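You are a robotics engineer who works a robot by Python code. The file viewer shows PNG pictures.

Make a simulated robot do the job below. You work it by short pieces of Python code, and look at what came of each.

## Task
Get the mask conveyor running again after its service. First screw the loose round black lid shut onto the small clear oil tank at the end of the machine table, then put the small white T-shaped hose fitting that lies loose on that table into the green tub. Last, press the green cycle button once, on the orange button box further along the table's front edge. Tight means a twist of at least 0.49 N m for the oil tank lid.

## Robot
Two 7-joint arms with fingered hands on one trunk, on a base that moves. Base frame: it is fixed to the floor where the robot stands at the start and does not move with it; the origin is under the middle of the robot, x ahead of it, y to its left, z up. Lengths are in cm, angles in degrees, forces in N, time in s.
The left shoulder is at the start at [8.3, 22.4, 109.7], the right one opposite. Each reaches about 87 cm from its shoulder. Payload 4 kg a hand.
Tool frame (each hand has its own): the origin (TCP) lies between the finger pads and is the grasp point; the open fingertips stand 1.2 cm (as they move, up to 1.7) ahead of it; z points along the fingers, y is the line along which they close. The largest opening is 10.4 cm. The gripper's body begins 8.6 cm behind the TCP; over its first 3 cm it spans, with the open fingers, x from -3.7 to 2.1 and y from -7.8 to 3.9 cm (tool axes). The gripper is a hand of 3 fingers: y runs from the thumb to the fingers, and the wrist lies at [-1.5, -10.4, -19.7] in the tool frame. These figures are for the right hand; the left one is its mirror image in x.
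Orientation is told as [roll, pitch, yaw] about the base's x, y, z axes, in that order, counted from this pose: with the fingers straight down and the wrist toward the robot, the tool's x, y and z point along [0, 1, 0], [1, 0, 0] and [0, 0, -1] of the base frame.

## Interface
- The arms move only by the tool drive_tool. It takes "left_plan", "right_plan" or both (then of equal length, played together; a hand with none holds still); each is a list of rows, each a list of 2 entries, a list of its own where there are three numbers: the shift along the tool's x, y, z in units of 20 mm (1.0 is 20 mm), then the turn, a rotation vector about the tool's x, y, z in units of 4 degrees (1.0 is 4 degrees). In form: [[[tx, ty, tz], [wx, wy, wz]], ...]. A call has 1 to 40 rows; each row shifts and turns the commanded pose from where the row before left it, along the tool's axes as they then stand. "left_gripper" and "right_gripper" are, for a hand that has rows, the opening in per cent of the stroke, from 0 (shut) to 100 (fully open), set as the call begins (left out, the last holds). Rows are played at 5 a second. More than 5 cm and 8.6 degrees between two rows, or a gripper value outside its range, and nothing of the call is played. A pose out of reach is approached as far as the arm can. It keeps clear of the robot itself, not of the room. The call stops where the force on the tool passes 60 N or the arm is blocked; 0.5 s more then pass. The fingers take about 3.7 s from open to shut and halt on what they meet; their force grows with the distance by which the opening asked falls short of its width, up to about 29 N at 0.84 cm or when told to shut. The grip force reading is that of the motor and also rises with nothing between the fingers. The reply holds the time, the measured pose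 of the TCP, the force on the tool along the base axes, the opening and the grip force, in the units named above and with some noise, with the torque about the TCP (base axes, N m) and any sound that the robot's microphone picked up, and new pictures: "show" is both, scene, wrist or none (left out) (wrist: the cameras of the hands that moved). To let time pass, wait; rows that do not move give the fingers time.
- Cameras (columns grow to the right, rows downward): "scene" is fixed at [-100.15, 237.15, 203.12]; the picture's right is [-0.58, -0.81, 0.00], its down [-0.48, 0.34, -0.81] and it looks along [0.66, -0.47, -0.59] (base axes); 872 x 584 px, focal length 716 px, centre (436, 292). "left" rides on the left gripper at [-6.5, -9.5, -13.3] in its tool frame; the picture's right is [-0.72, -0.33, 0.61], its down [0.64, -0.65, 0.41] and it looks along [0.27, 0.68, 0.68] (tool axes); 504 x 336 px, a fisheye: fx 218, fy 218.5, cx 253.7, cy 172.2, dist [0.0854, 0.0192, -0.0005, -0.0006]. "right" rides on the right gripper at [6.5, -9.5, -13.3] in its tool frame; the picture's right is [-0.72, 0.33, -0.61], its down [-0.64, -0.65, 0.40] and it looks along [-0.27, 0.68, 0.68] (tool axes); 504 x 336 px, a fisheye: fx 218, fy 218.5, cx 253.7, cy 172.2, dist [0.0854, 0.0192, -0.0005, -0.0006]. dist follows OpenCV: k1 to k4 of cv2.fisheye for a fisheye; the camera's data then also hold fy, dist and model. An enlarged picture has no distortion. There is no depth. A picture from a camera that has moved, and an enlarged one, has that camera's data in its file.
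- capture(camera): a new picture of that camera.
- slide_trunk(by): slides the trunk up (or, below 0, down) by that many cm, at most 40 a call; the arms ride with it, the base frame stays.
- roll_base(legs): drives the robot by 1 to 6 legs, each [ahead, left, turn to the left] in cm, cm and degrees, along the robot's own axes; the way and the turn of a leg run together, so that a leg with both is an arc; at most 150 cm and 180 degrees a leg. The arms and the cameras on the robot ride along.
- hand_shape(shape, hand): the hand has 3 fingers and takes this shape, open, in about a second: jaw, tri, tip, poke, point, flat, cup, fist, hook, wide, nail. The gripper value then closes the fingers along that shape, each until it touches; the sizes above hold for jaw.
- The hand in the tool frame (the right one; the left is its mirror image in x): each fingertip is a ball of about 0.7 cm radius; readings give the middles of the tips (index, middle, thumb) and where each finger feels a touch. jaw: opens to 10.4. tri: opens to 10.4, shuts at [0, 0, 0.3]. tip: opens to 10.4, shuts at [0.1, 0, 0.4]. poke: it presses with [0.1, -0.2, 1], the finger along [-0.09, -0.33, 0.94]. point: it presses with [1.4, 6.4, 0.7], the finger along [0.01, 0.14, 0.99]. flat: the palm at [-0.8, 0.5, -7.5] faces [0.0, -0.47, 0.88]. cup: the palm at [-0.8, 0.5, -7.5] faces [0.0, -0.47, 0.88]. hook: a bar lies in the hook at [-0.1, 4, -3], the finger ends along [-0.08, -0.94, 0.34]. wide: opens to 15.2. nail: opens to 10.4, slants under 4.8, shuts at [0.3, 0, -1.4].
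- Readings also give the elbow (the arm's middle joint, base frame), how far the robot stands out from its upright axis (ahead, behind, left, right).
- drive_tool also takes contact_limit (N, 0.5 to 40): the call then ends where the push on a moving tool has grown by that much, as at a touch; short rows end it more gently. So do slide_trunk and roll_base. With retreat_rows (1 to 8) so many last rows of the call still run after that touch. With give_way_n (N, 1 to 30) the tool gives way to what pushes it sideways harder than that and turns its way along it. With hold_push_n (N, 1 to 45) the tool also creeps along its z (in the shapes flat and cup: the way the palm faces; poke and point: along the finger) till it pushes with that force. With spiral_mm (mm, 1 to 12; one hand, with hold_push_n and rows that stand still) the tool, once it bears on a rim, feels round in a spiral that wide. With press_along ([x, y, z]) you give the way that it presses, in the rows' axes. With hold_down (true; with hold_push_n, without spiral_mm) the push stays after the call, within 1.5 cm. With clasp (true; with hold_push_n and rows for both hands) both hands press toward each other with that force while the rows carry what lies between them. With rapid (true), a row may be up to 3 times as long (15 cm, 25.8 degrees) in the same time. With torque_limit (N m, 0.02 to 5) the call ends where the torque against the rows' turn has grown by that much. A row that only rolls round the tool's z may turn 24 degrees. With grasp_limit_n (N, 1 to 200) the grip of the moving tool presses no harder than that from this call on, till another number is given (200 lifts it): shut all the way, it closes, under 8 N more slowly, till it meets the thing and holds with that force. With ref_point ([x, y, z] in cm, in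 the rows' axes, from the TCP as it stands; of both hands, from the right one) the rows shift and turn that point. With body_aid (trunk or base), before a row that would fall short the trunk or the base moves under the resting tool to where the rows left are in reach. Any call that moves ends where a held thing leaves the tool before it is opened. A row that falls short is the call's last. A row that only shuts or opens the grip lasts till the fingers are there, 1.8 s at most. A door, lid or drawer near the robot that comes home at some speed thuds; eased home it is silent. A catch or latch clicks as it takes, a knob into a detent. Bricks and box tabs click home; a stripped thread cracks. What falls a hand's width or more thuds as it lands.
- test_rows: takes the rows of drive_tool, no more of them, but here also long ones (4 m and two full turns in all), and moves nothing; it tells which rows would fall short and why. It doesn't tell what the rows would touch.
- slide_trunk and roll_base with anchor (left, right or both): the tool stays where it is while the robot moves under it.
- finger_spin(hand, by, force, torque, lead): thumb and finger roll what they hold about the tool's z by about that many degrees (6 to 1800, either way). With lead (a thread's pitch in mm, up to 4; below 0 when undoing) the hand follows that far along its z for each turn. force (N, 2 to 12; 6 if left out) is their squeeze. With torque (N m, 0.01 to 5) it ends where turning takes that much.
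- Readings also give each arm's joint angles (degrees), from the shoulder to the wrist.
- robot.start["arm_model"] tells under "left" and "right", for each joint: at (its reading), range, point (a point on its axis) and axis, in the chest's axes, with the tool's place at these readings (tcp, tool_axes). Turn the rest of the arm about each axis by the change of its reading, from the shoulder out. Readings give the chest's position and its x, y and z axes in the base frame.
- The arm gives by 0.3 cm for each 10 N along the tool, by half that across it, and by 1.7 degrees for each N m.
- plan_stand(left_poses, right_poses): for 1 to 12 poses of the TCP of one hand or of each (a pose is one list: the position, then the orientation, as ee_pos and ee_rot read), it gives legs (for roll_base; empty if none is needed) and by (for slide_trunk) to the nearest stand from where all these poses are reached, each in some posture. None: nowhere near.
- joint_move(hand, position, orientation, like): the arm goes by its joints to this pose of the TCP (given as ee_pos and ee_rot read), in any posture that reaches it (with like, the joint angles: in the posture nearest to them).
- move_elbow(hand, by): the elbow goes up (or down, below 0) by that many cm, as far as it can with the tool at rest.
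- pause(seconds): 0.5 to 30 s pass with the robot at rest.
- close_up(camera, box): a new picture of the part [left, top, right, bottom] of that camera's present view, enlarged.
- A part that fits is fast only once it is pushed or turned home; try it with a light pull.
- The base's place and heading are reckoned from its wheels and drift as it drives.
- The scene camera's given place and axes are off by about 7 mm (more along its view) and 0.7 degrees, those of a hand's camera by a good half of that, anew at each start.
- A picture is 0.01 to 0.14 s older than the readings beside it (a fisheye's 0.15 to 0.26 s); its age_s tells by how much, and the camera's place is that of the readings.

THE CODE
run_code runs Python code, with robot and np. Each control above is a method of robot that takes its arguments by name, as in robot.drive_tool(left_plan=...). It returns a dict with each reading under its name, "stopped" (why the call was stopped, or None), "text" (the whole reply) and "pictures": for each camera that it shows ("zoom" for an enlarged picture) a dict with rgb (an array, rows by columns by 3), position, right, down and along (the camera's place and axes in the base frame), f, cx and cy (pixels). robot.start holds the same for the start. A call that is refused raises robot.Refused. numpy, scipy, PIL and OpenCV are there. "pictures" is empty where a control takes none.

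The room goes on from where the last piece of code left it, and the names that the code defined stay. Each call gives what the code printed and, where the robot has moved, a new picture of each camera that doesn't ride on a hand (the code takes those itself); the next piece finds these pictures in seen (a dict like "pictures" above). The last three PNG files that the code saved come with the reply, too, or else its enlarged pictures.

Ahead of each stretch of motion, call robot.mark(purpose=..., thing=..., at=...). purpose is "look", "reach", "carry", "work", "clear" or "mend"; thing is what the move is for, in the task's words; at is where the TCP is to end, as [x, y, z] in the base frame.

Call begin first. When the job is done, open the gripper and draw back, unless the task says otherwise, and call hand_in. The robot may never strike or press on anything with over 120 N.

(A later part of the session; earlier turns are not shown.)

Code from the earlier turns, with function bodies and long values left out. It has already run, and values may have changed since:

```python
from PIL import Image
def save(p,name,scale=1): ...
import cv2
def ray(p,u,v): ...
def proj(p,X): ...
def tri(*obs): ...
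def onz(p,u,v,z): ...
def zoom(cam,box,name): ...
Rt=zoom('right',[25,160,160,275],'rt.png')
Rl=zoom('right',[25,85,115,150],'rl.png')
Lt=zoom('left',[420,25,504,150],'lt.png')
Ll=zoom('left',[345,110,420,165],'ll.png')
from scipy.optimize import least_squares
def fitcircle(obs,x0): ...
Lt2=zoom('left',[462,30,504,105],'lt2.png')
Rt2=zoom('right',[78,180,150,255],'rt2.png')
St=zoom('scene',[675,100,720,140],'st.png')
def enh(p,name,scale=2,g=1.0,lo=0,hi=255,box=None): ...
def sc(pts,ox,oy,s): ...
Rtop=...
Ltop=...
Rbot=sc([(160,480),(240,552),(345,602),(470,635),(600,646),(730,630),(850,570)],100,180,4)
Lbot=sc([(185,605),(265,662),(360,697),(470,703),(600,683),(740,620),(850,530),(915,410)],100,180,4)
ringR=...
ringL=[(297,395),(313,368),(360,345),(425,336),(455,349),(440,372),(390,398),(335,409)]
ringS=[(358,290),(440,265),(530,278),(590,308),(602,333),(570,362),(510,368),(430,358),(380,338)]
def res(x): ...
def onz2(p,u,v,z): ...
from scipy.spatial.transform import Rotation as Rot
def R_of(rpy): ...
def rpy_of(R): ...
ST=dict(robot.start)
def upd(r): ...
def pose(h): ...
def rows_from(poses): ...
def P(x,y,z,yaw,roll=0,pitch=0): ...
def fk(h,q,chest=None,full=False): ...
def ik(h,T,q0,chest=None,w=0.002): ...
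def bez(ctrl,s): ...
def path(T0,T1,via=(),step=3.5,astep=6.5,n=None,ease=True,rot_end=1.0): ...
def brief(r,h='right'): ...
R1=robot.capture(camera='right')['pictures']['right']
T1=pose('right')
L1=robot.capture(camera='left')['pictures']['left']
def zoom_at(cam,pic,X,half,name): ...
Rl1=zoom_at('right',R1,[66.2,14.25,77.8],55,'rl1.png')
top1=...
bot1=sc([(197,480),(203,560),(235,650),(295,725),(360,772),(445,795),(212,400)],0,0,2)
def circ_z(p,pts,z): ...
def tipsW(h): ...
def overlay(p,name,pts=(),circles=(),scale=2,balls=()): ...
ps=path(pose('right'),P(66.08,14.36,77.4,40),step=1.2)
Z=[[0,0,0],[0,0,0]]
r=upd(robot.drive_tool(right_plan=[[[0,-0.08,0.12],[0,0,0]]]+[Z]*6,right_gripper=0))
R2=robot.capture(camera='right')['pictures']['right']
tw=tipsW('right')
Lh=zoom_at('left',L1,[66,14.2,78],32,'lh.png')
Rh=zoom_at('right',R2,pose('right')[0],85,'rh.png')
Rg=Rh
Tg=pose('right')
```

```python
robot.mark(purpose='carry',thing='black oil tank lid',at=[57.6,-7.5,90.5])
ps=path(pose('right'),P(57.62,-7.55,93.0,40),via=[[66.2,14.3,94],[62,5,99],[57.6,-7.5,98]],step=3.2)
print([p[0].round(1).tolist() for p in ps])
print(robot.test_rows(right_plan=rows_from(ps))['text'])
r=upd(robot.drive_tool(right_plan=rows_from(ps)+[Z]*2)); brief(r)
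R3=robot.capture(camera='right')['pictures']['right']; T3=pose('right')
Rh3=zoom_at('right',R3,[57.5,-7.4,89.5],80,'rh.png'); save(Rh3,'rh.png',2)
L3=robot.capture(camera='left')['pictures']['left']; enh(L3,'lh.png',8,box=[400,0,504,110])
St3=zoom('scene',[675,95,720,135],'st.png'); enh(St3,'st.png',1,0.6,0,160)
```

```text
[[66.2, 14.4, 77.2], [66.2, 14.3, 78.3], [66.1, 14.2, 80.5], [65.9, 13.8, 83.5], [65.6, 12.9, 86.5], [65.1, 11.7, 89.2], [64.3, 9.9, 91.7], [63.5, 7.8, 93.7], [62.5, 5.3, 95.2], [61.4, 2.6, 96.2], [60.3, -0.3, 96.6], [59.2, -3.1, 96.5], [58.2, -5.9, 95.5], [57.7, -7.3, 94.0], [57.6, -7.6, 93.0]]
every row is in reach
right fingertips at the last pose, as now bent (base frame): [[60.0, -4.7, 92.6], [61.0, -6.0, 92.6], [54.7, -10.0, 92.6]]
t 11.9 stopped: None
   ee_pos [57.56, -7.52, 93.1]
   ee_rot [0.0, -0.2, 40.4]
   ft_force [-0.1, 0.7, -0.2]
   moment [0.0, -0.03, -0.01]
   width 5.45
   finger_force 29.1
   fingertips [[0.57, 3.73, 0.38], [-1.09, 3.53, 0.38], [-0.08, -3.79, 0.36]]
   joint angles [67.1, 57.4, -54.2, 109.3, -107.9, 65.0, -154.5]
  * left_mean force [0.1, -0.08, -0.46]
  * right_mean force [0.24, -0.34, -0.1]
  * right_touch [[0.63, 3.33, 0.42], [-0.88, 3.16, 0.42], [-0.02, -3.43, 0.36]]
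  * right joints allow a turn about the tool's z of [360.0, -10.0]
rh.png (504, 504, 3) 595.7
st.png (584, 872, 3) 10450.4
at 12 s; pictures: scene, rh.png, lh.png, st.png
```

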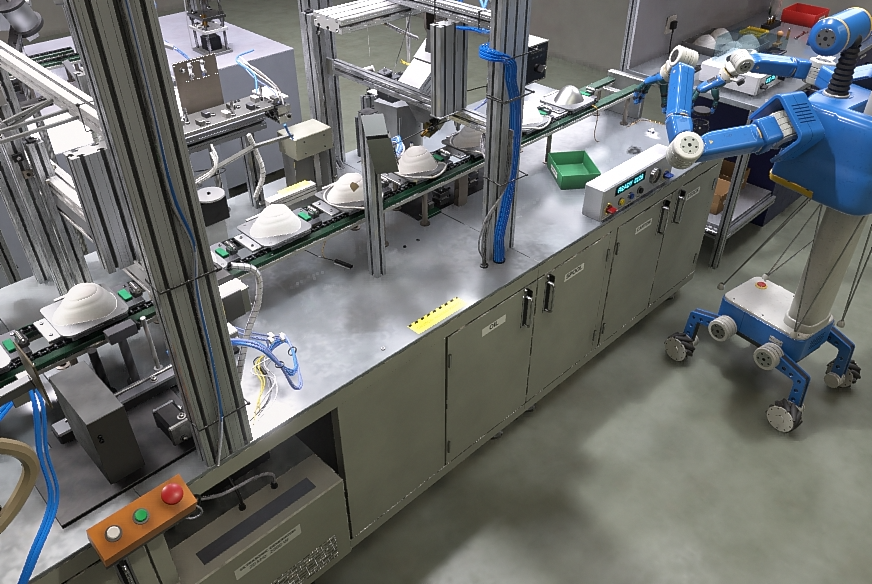

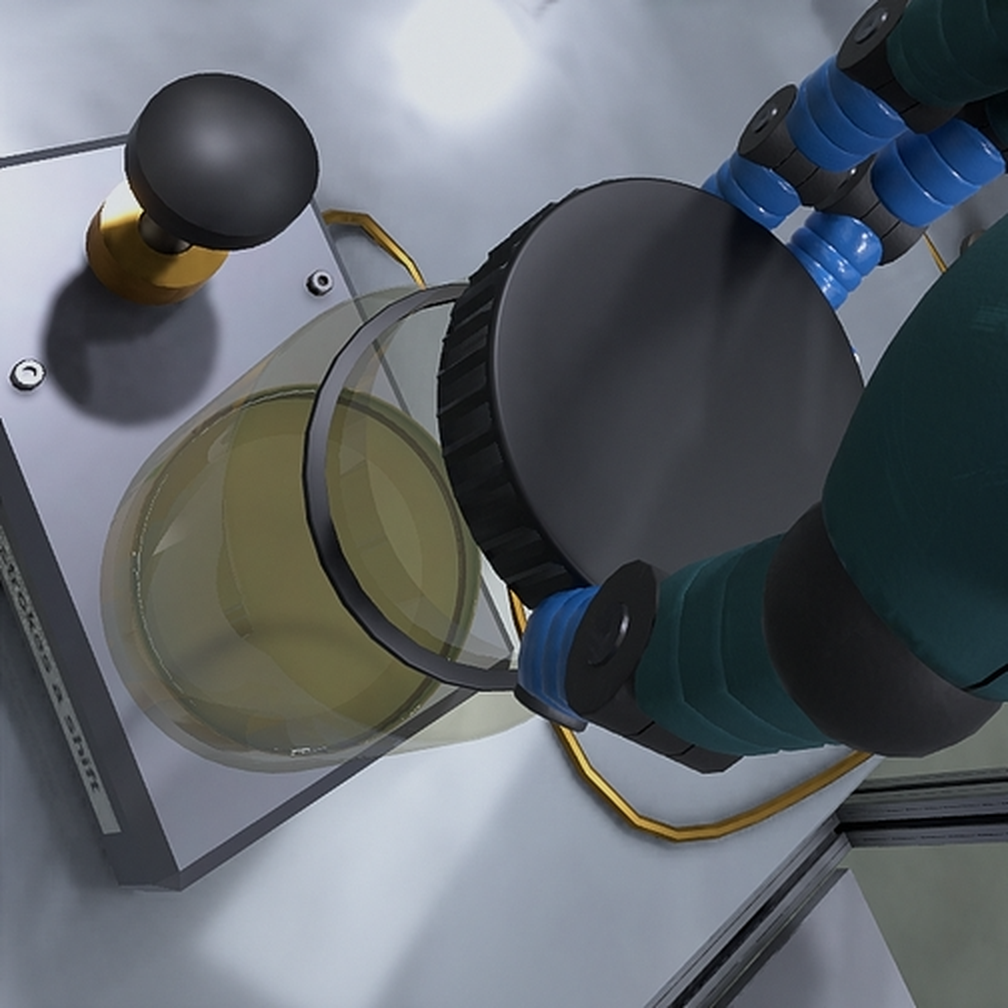

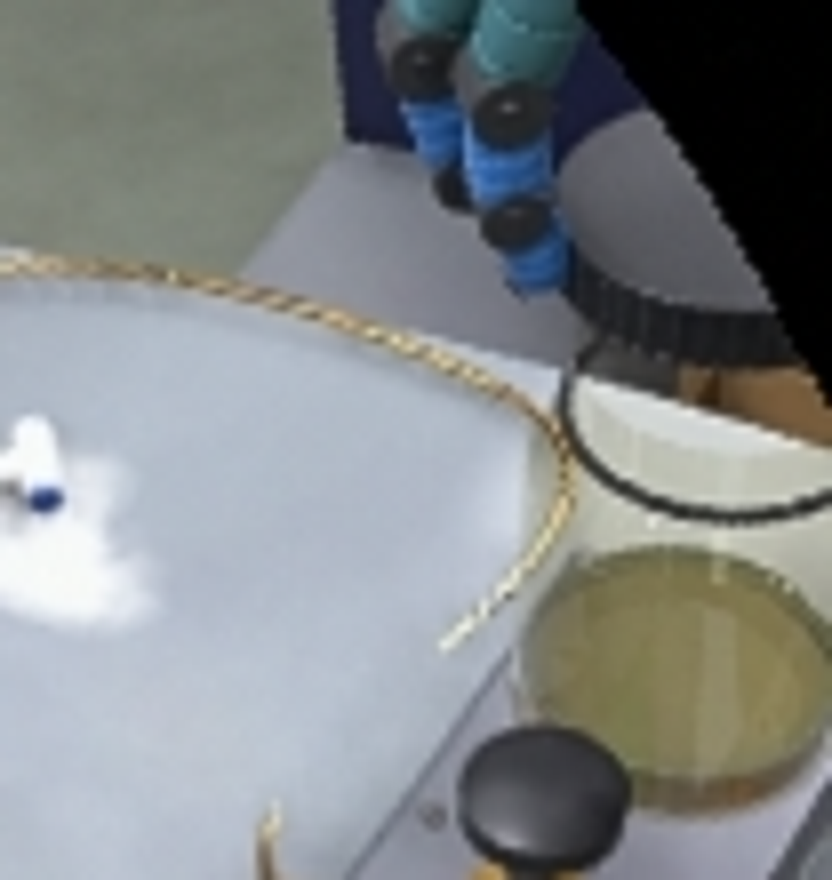

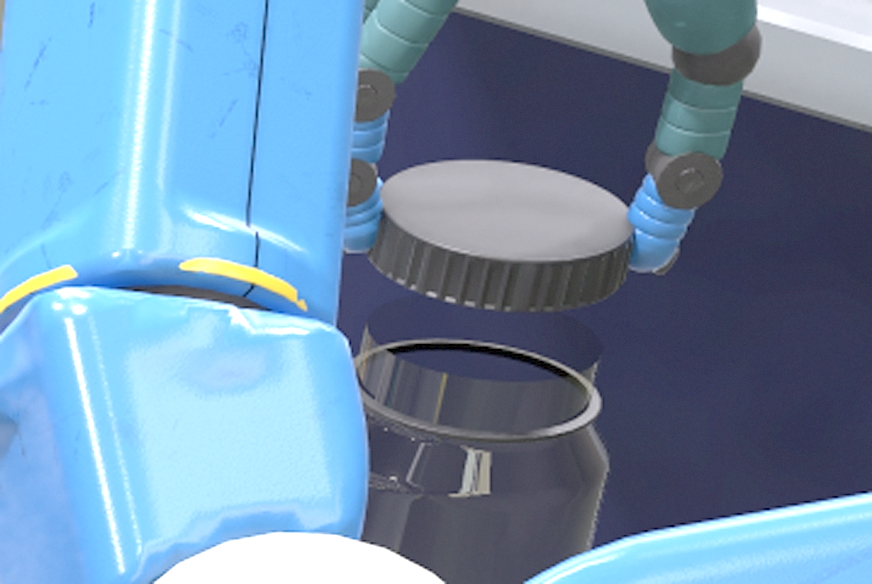

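```python
ring3=sc([(465,283),(428,287),(385,308),(345,345),(318,393),(304,455),(307,520),(328,580),(365,632),(415,670),(475,691),(515,690)],0,0,2)
lid3=sc([(640,178),(700,190),(770,232),(830,305),(862,380),(585,190),(535,228),(503,285),(489,360),(497,440),(525,515),(570,570)],0,0,2)
lidb3=sc([(468,280),(447,330),(438,390),(443,460),(462,520),(495,575),(525,605)],0,0,2)
print('ring R0+R3',fitcircle([(Rt2,ringR),(Rh3,ring3)],[57,-7,88,3.3]))
print('ring all',fitcircle([(Rt2,ringR),(Rh3,ring3),(Lt2,ringL)],[57,-7,88,3.3]))
for z in (87.7,88,88.3,88.6): print(z,circ_z(Rh3,ring3,z),circ_z(Rt2,ringR,z),circ_z(Lt2,ringL,z),circ_z(St,ringS,z))
lidS=[(382,190),(410,169),(470,160),(540,166),(600,187),(630,215),(615,248),(570,260),(510,260),(450,249),(400,226)]
for z in (93.2,93.4,93.6,93.8): print(z,circ_z(Rh3,lid3,z),circ_z(St3,lidS,z))
for z in (91.8,92,92.2): print(z,circ_z(Rh3,lidb3,z))
print('screws',tri((Rt,216,253),(Rh3,*sc([(28,373)],0,0,2)[0])),tri((Rt2,130,95),(Rh3,*sc([(321,281)],0,0,2)[0])))
print('screws',tri((Rt,216,253),(Lt,345,444),(Rh3,*sc([(28,373)],0,0,2)[0])),tri((Rt2,130,95),(Lt,267,429),(Rh3,*sc([(321,281)],0,0,2)[0])))
# lid tilt
def fit3d(obs,x0,r):
    def res(x):
        n=np.array([x[3],x[4],1.]);out=[]
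        for p,pts in obs:
            for u,v in pts:
                o,d=ray(p,u,v); X=o+d*((x[:3]-o)@n)/(d@n); out.append(np.linalg.norm(X-x[:3])-r)
        return out
    s=least_squares(res,x0); return s.x.round(3),np.abs(s.fun).max()
print(fit3d([(Rh3,lid3)],[57.5,-7.4,93.6,0,0],3.36))
lidg=sc([(485,238),(545,249),(615,291),(672,360),(700,425),(430,251),(385,286),(355,340),(344,410),(352,490),(378,560),(420,612)],0,0,2)
print(fit3d([(Rg,lidg)],[66,14,77.7,0,0],3.36),Tg[0])
print(fit3d([(Rl1,top1)],[66,14,77.7,0,0],3.36))
a=R2['rgb'][120:300,190:340];b=R3['rgb'][120:300,190:340]
Image.fromarray(cv2.resize(np.dstack([a[...,1],b[...,1],b[...,1]]),None,fx=5,fy=5,interpolation=cv2.INTER_CUBIC)).save('d.png')
```

```text
ring R0+R3 (array([57.21, -7.45, 88.76,  3.37]), array([-0.01, -0.04,  0.04,  0.02, -0.06, -0.06,  0.01,  0.04,  0.07,
        0.05,  0.  , -0.06, -0.06,  0.02,  0.04,  0.01,  0.01, -0.  ,
       -0.  ,  0.02,  0.01,  0.  , -0.02, -0.01, -0.04]))
ring all (array([57.49, -7.39, 88.26,  3.42]), array([ 0.09, -0.03, -0.01, -0.09, -0.2 , -0.17, -0.05,  0.05,  0.14,
        0.16,  0.14,  0.1 ,  0.08,  0.04,  0.06,  0.02,  0.01,  0.  ,
        0.  ,  0.02,  0.03,  0.02,  0.02,  0.04,  0.02,  0.08,  0.23,
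        0.15, -0.2 , -0.24, -0.32, -0.2 , -0.01]))
87.7 (array([57.87, -7.35,  3.57]), np.float64(0.02)) (array([57.49, -7.39,  3.49]), np.float64(0.07)) (array([58.02, -7.95,  3.44]), np.float64(0.08)) (array([60.36, -8.77,  3.46]), np.float64(0.16))
88 (array([57.68, -7.37,  3.51]), np.float64(0.02)) (array([57.41, -7.41,  3.45]), np.float64(0.07)) (array([57.87, -7.62,  3.4 ]), np.float64(0.08)) (array([59.94, -8.13,  3.45]), np.float64(0.16))
88.3 (array([57.49, -7.39,  3.46]), np.float64(0.02)) (array([57.33, -7.44,  3.42]), np.float64(0.07)) (array([57.72, -7.3 ,  3.37]), np.float64(0.08)) (array([59.52, -7.49,  3.44]), np.float64(0.16))
88.6 (array([57.3 , -7.42,  3.4 ]), np.float64(0.02)) (array([57.25, -7.46,  3.38]), np.float64(0.07)) (array([57.56, -6.97,  3.34]), np.float64(0.08)) (array([59.11, -6.85,  3.44]), np.float64(0.16))
93.2 (array([58.02, -7.6 ,  3.51]), np.float64(0.06)) (array([60.06, -7.81,  3.48]), np.float64(0.2))
93.4 (array([57.84, -7.62,  3.46]), np.float64(0.05)) (array([59.77, -7.36,  3.48]), np.float64(0.2))
93.6 (array([57.66, -7.64,  3.4 ]), np.float64(0.05)) (array([59.48, -6.92,  3.47]), np.float64(0.2))
93.8 (array([57.47, -7.65,  3.35]), np.float64(0.05)) (array([59.19, -6.47,  3.46]), np.float64(0.2))
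91.8 (array([57.98, -7.55,  3.5 ]), np.float64(0.02))
92 (array([57.82, -7.57,  3.45]), np.float64(0.02))
92.2 (array([57.65, -7.59,  3.4 ]), np.float64(0.02))
screws (array([52.95, -2.02, 79.83]), [0.0, 0.0]) (array([59.69, -0.98, 79.66]), [0.0, 0.0])
screws (array([53.14, -1.89, 79.34]), [0.15, 0.2, 0.06]) (array([59.9 , -0.87, 79.3 ]), [0.12, 0.14, 0.03])
(array([57.716, -7.574, 93.503, -0.026, -0.001]), np.float64(0.034927361141799285))
(array([66.29 , 14.483, 77.927, -0.022,  0.006]), np.float64(0.03555533088221763)) [66.19 14.36 77.24]
(array([66.054, 14.315, 77.805,  0.018,  0.003]), np.float64(0.04071538034979838))
at 12 s; pictures: d.png
```

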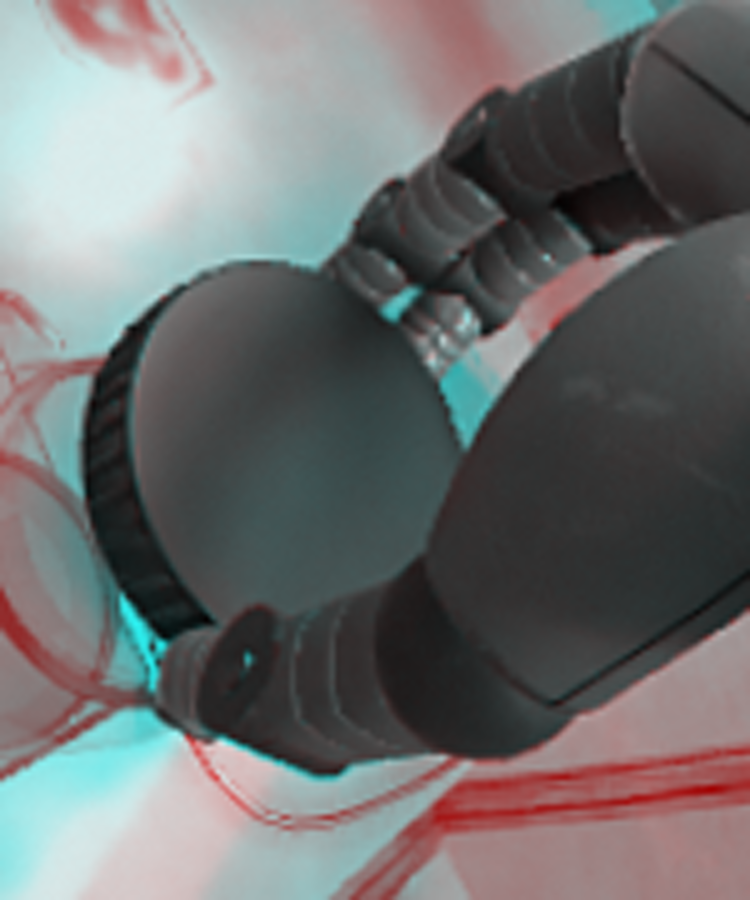

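```python
ps=[pose('right'),P(57.3,-7.39,92.5,40.2),P(57.15,-7.31,91.9,40),P(57.15,-7.31,91.5,40)]+[P(57.15,-7.31,z,40) for z in np.arange(91.3,89.5,-0.2)]
r=upd(robot.drive_tool(right_plan=rows_from(ps),contact_limit=4)); brief(r)
def look():
    global R4,Rh4,St4
    R4=robot.capture(camera='right')['pictures']['right']
    Rh4=zoom_at('right',R4,[57.3,-7.4,89],80,'rh.png'); save(Rh4,'rh.png',2)
    St4=zoom('scene',[675,95,720,135],'st.png'); enh(St4,'st.png',1,0.6,0,160)
look()
```

```text
t 15.0 stopped: stopped in row 12 (right hand): the force on the tool changed by as much as was asked; the commanded pose now lies on the row's line, as far along as the tool got
   ee_pos [57.25, -7.33, 90.26]
   ee_rot [0.0, -0.2, 39.8]
   ft_force [2.4, 0.7, 0.2]
   moment [-0.01, -0.03, -0.06]
   width 5.41
   finger_force 29.2
   fingertips [[0.57, 3.73, 0.38], [-0.98, 3.61, 0.37], [-0.08, -3.79, 0.36]]
   joint angles [64.6, 56.8, -55.9, 110.1, -111.7, 62.9, -152.7]
  * right_touch [[0.68, 3.35, 0.44], [-0.76, 3.39, 0.48], [-0.07, -3.27, 0.24]]
  * right joints allow a turn about the tool's z of [360.0, -10.0]
  * stopped in row 12 (right hand) the force on the tool changed by as much as was asked; the commanded pose now lies on the row's line, as far along as the tool got
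rh.png (504, 504, 3) 606.9
st.png (584, 872, 3) 10450.4
at 15 s; pictures: scene, rh.png, st.png
```

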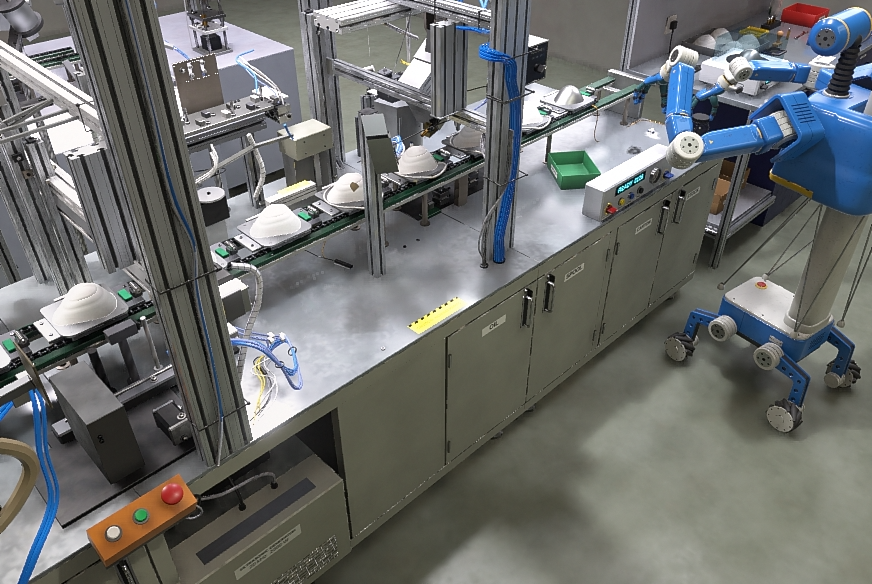

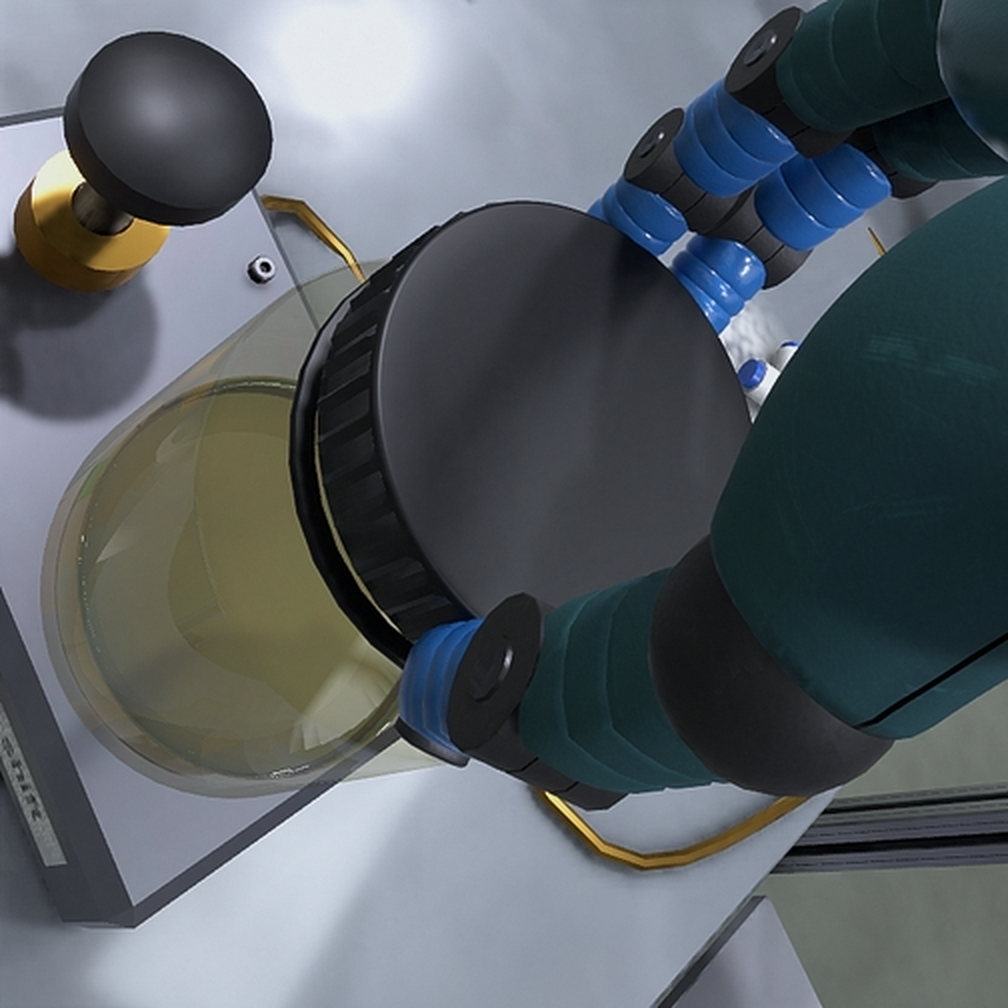

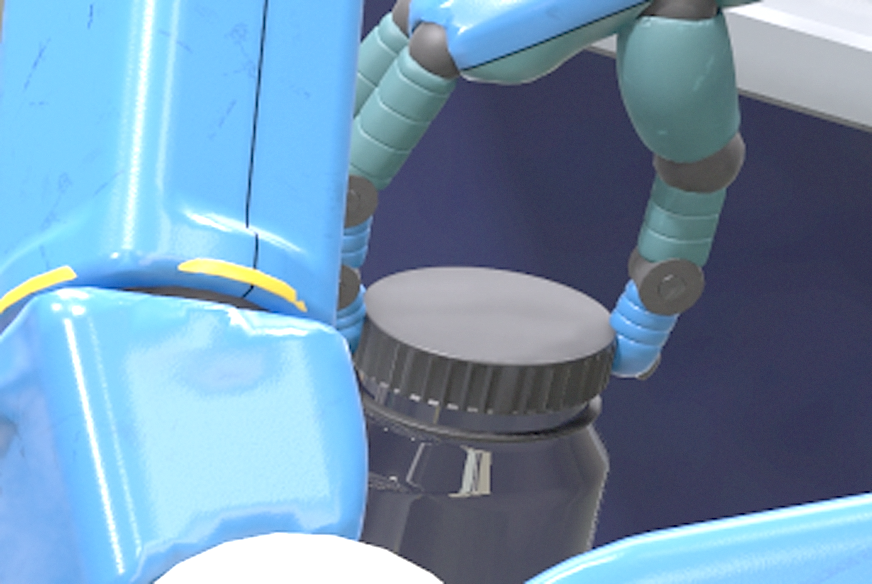

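```python
robot.mark(purpose='work',thing='black oil tank lid',at=[57.3,-7.3,89.9])
def turn(deg,per,limit,shift=(0,0),push=4,**kw):
    n=int(round(deg/per)); p,R=pose('right'); ps=[]
    for i in range(n+1):
        ps.append((p+np.array([shift[0],shift[1],0])*min(1,i/min(n,4)),R@Rot.from_rotvec([0,0,np.radians(per*i)]).as_matrix()))
    r=upd(robot.drive_tool(right_plan=rows_from(ps),hold_push_n=push,torque_limit=limit,**kw)); brief(r); return r
r=turn(98,7,0.3,shift=(0.04,0.01))
look()
```

```text
t 18.3 stopped: None
   ee_pos [57.13, -7.24, 90.0]
   ee_rot [0.0, -0.3, -58.1]
   ft_force [-3.9, -2.4, 2.3]
   moment [0.07, 0.02, 0.1]
   width 5.37
   finger_force 29.2
   fingertips [[0.57, 3.73, 0.38], [-1.08, 3.72, 0.46], [-0.08, -3.79, 0.36]]
   joint angles [80.9, 34.9, -69.9, 97.1, -121.5, 116.6, -51.8]
  * right_touch [[0.62, 3.25, 0.37], [-0.91, 3.26, 0.43], [-0.09, -3.35, 0.31]]
  * right joints allow a turn about the tool's z of [260.0, -110.0]
rh.png (504, 504, 3) 608.1
st.png (584, 872, 3) 10450.4
at 18 s; pictures: scene, rh.png, st.png
```

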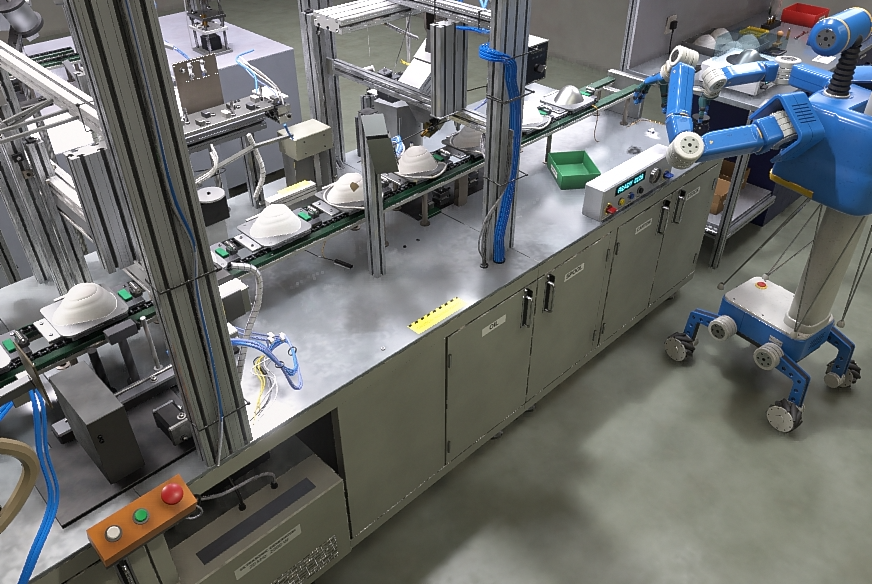

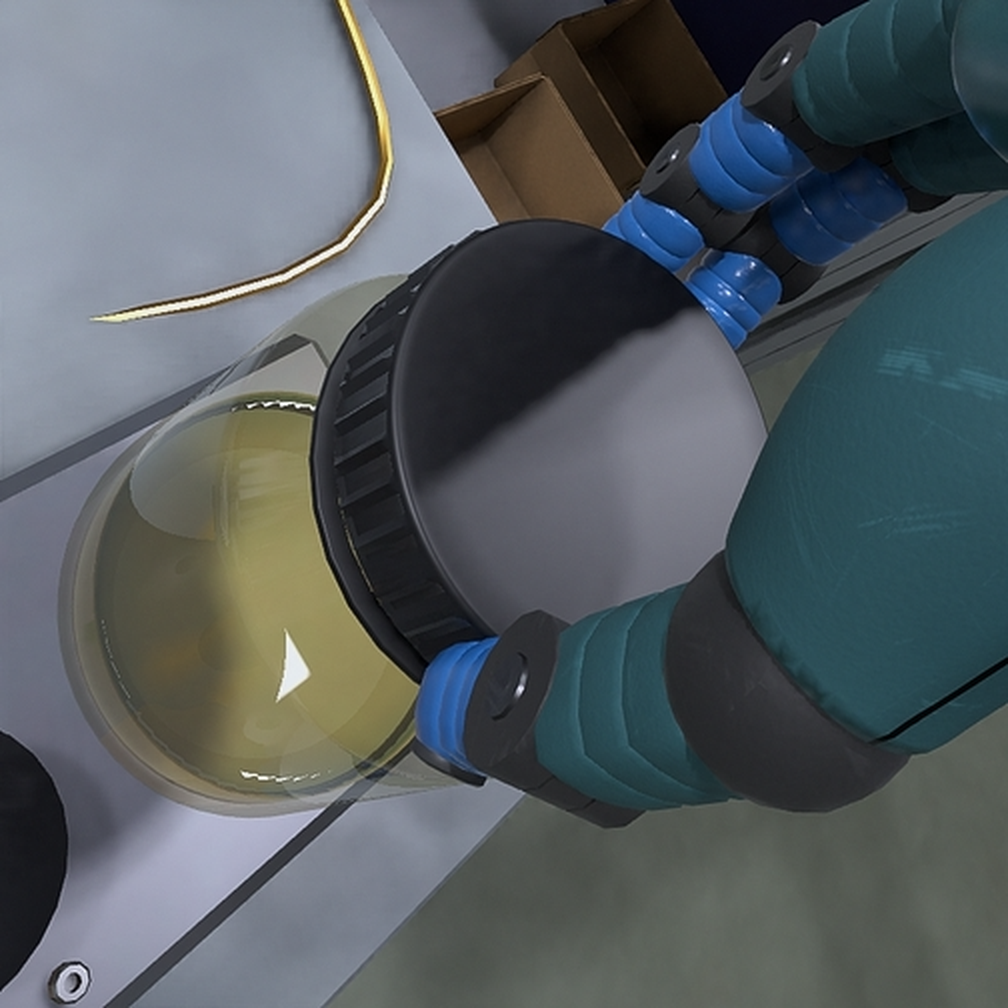

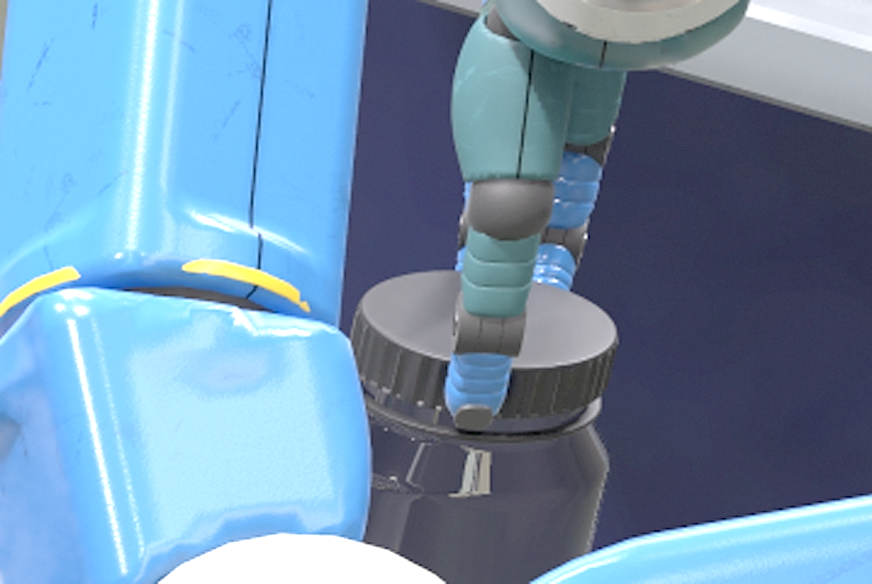

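```python
r=turn(119,7,0.3,shift=(-0.06,0.01))
look()
```

```text
t 22.1 stopped: None
   ee_pos [57.04, -7.09, 89.85]
   ee_rot [0.0, -0.1, -176.9]
   ft_force [-1.3, 2.0, 4.4]
   moment [0.02, 0.04, 0.07]
   width 5.37
   finger_force 29.6
   fingertips [[0.57, 3.73, 0.38], [-1.08, 3.72, 0.46], [-0.08, -3.79, 0.36]]
   joint angles [91.9, 26.7, -86.6, 50.3, -54.7, 111.9, 40.5]
  * right_touch [[0.63, 3.32, 0.35], [-0.92, 3.18, 0.44], [-0.19, -3.43, 0.26]]
  * right joints allow a turn about the tool's z of [120.0, -220.0]
rh.png (504, 504, 3) 607.3
st.png (584, 872, 3) 10450.4
at 22 s; pictures: scene, rh.png, st.png
```

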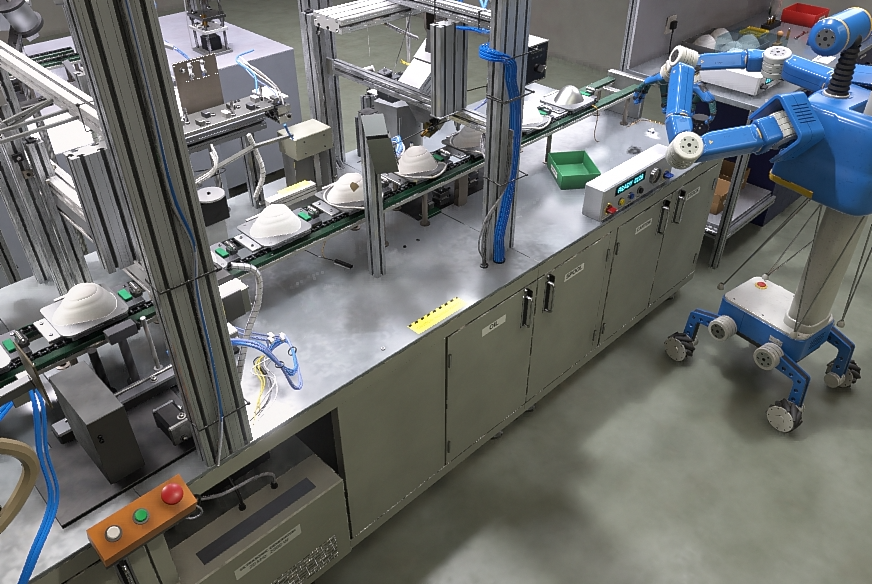

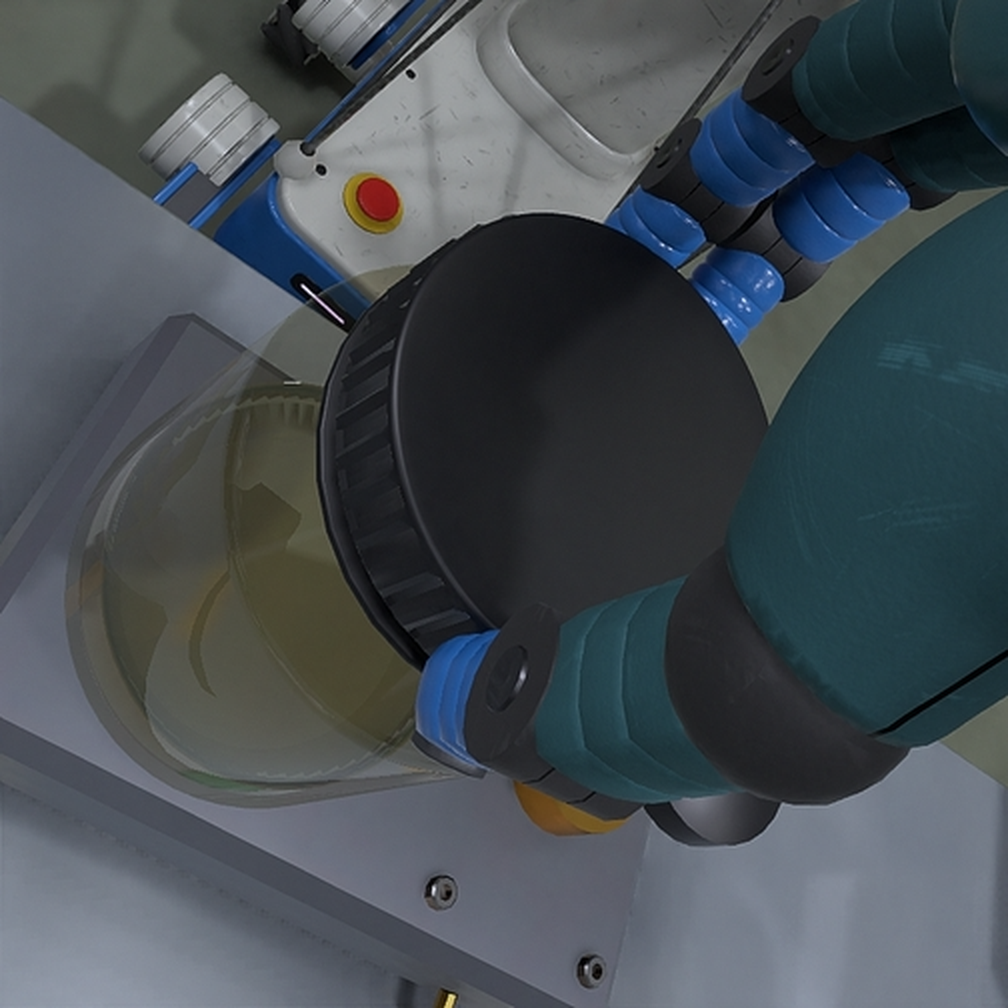

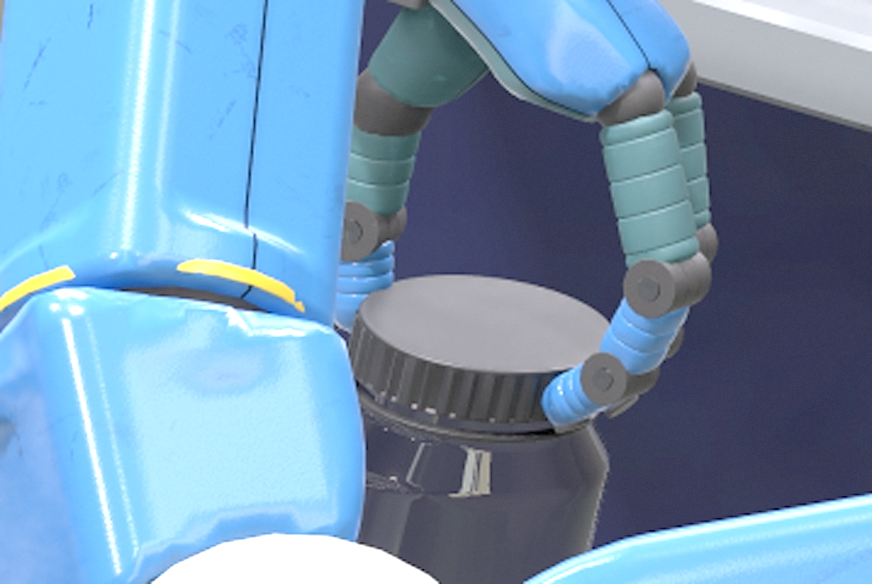

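```python
print(robot.test_rows(right_plan=[[[0,0,0],[0,0,1]]]*36)['text'])
r=turn(116,4,0.3,shift=(0.04,0.0))
look()
```

```text
every row is in reach
right fingertips at the last pose, as now bent (base frame): [[59.7, -4.5, 89.2], [60.7, -5.9, 89.2], [54.2, -9.7, 89.3]]
t 24.9 stopped: stopped in row 11 (right hand): the torque grew by the amount asked; the commanded pose is now the measured one
   ee_pos [57.12, -7.05, 89.9]
   ee_rot [0.2, -0.2, 145.2]
   ft_force [1.3, 0.9, 1.5]
   moment [-0.02, 0.0, 0.32]
   width 5.33
   finger_force 29.3
   fingertips [[0.57, 3.73, 0.38], [-1.08, 3.72, 0.46], [-0.11, -3.8, 0.34]]
   joint angles [88.2, 37.8, -83.4, 61.2, -45.6, 93.7, 74.0]
  * right_touch [[0.62, 3.28, 0.44], [-0.92, 3.17, 0.42], [-0.1, -3.46, 0.3]]
  * right joints allow a turn about the tool's z of [100.0, -260.0]
  * stopped in row 11 (right hand) the torque grew by the amount asked; the commanded pose is now the measured one
rh.png (504, 504, 3) 606.5
st.png (584, 872, 3) 10450.4
at 25 s; pictures: scene, rh.png, st.png
```

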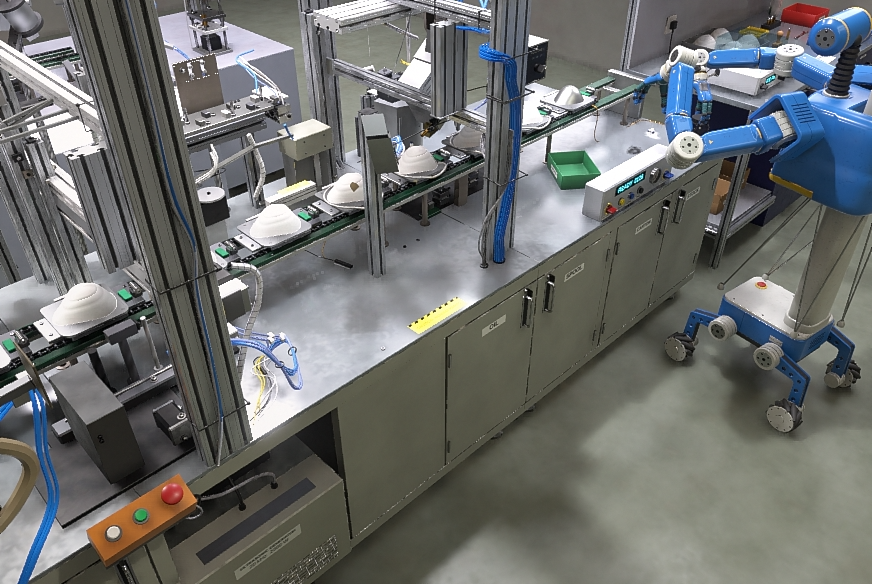

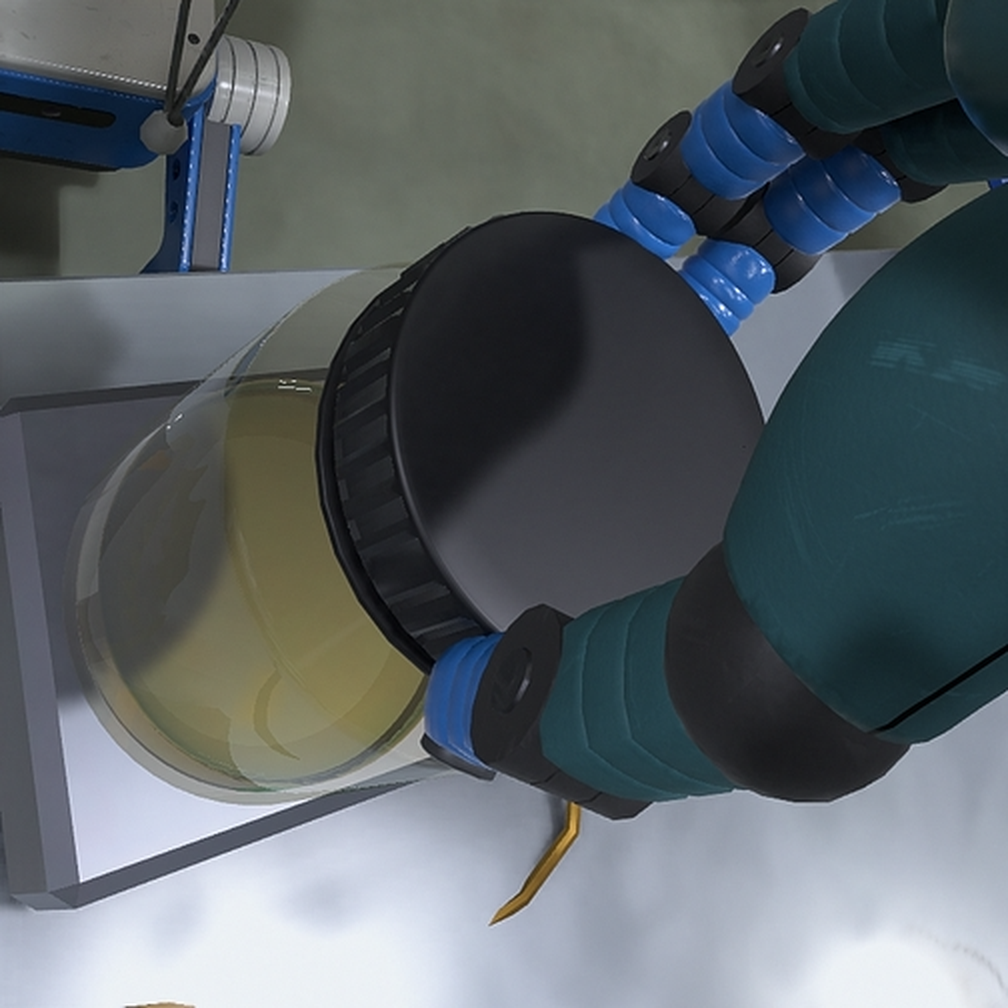

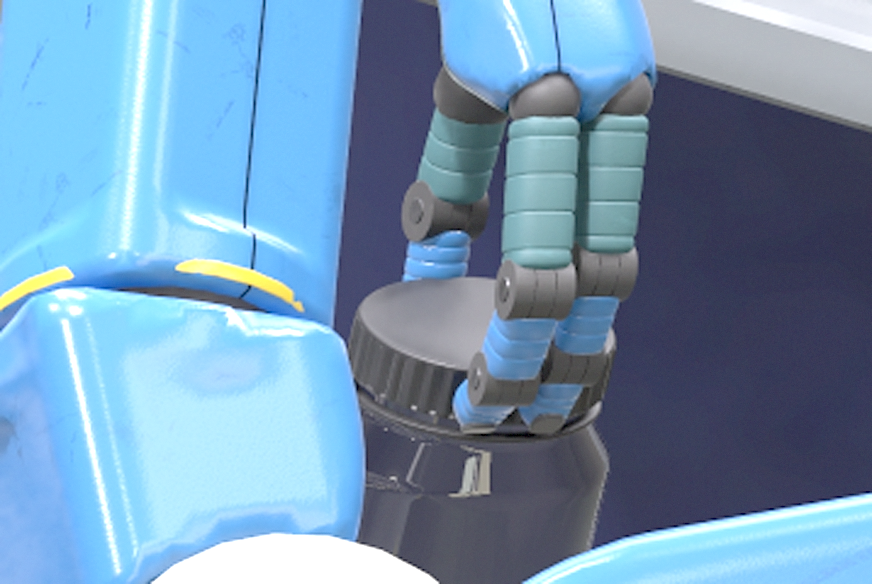

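```python
r=turn(24,1.2,0.36)
look()
```

```text
t 28.1 stopped: stopped in row 7 (right hand): the torque grew by the amount asked; the commanded pose is now the measured one
   ee_pos [57.12, -7.04, 89.88]
   ee_rot [-0.2, -0.2, 139.8]
   ft_force [4.4, 1.9, 2.8]
   moment [0.01, 0.01, 0.56]
   width 5.27
   finger_force 29.6
   fingertips [[0.51, 3.66, 0.4], [-1.08, 3.72, 0.46], [-0.02, -3.83, 0.34]]
   joint angles [87.6, 40.1, -83.0, 64.1, -45.0, 89.8, 78.4]
  * right_touch [[0.44, 3.39, 0.42], [-0.89, 3.23, 0.37], [-0.03, -3.37, 0.31]]
  * right joints allow a turn about the tool's z of [80.0, -270.0]
  * stopped in row 7 (right hand) the torque grew by the amount asked; the commanded pose is now the measured one
rh.png (504, 504, 3) 606.1
st.png (584, 872, 3) 10450.4
at 28 s; pictures: scene, rh.png, st.png
```

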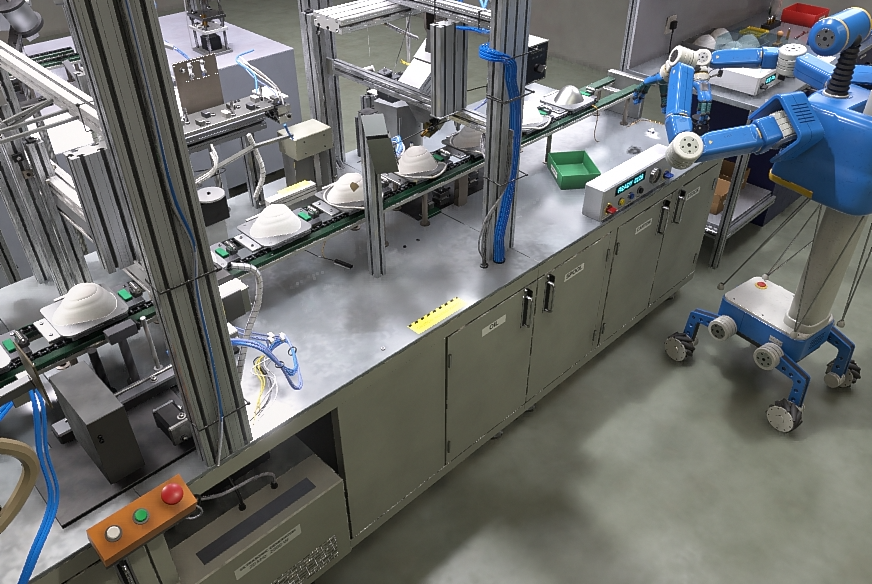

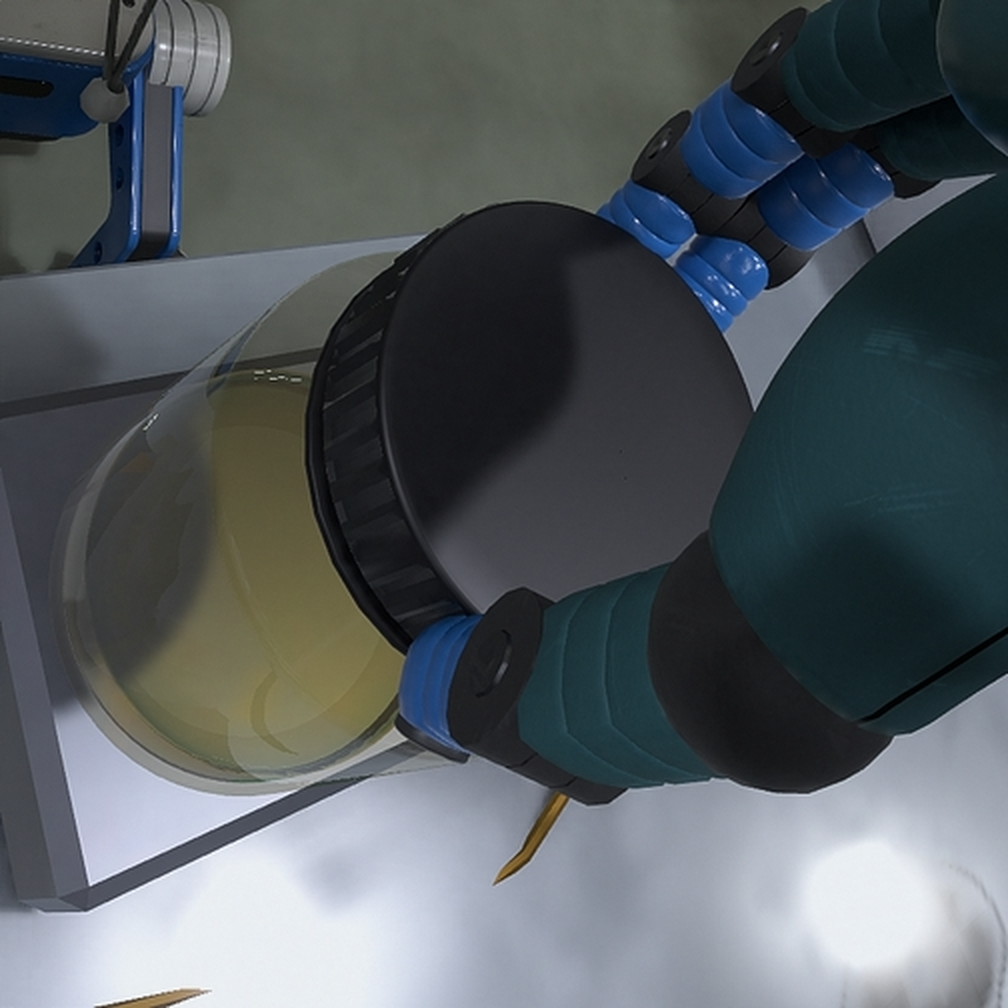

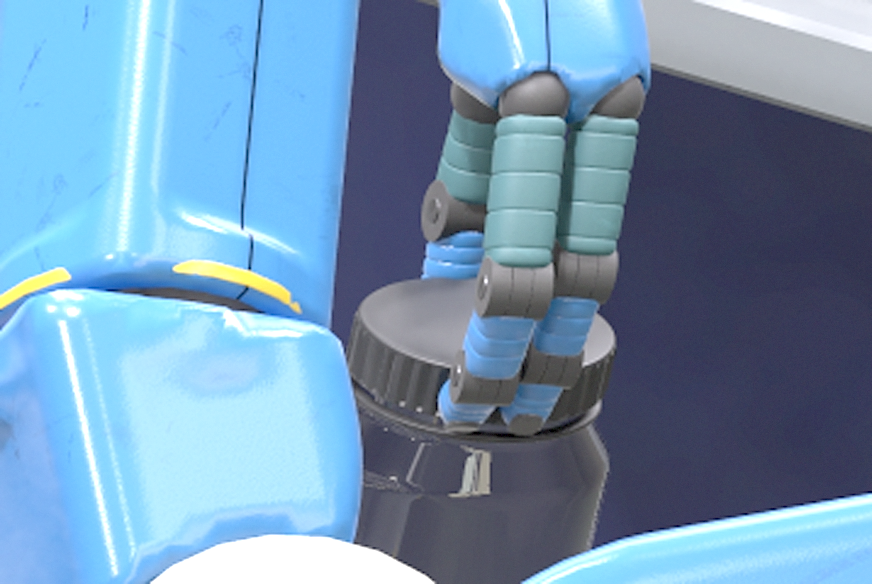

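```python
r=turn(3,1,0.24,shift=(0.04,0.02))
R5=robot.capture(camera='right')['pictures']['right']; save(R5,'r5.png',2)
L5=robot.capture(camera='left')['pictures']['left']; save(L5,'l5.png',2)
St4=zoom('scene',[675,95,720,135],'st.png'); enh(St4,'st.png',1,0.6,0,160)
print(r['text'])
```

```text
t 28.9 stopped: None
   ee_pos [57.12, -7.05, 89.88]
   ee_rot [0.0, -0.3, 137.4]
   ft_force [3.5, 1.8, 2.8]
   moment [0.02, -0.01, 0.76]
   width 5.26
   finger_force 29.3
   fingertips [[0.51, 3.66, 0.4], [-1.08, 3.72, 0.46], [-0.02, -3.83, 0.34]]
   joint angles [87.5, 40.8, -83.1, 65.1, -44.8, 88.2, 80.5]
  * right_touch [[0.51, 3.31, 0.39], [-0.95, 3.13, 0.47], [0.09, -3.36, 0.36]]
  * right joints allow a turn about the tool's z of [90.0, -270.0]
st.png (584, 872, 3) 10450.4
time_s: 28.9
left_ee_pos: [51.11, 33.83, 106.52]
left_ee_rot: [-0.1, 0.1, 0.0]
left_ft_force: [0.4, -0.6, -0.3]
left_moment: [0.0, -0.01, 0.01]
left_width: 10.34
left_finger_force: 0.0
left_shape: jaw
left_fingertips: [[-0.59, 5.87, 0.29], [1.11, 5.9, 0.41], [0.05, -5.93, 0.14]]
left_joint angles: [38.1, 71.5, 3.3, 117.4, 71.5, -102.5, 35.2]
left_elbow: [22.23, 51.09, 105.16]
right_ee_pos: [57.12, -7.05, 89.88]
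right_ee_rot: [0.0, -0.3, 137.4]
right_ft_force: [3.5, 1.8, 2.8]
right_moment: [0.02, -0.01, 0.76]
right_width: 5.26
right_finger_force: 29.3
right_shape: jaw
right_fingertips: [[0.51, 3.66, 0.4], [-1.08, 3.72, 0.46], [-0.02, -3.83, 0.34]]
right_touch: [[0.51, 3.31, 0.39], [-0.95, 3.13, 0.47], [0.09, -3.36, 0.36]]
right_joint angles: [87.5, 40.8, -83.1, 65.1, -44.8, 88.2, 80.5]
right_elbow: [39.51, -31.83, 112.99]
right joints allow a turn about the tool's z of: [90.0, -270.0]
trunk travel left (down, up): [-50.8, 43.2]
robot x, y, heading: [-0.05, -0.2, 0.3]
stands out: [72.1, 30.4, 59.2, 39.2]
chest position: [0.37, 0.12, 109.29]
chest axes: [[1.0, 0.0, -0.0029], [0.0, 1.0, -0.0016], [0.0029, 0.0016, 1.0]]
at 29 s; pictures: scene, r5.png, l5.png, st.png
```

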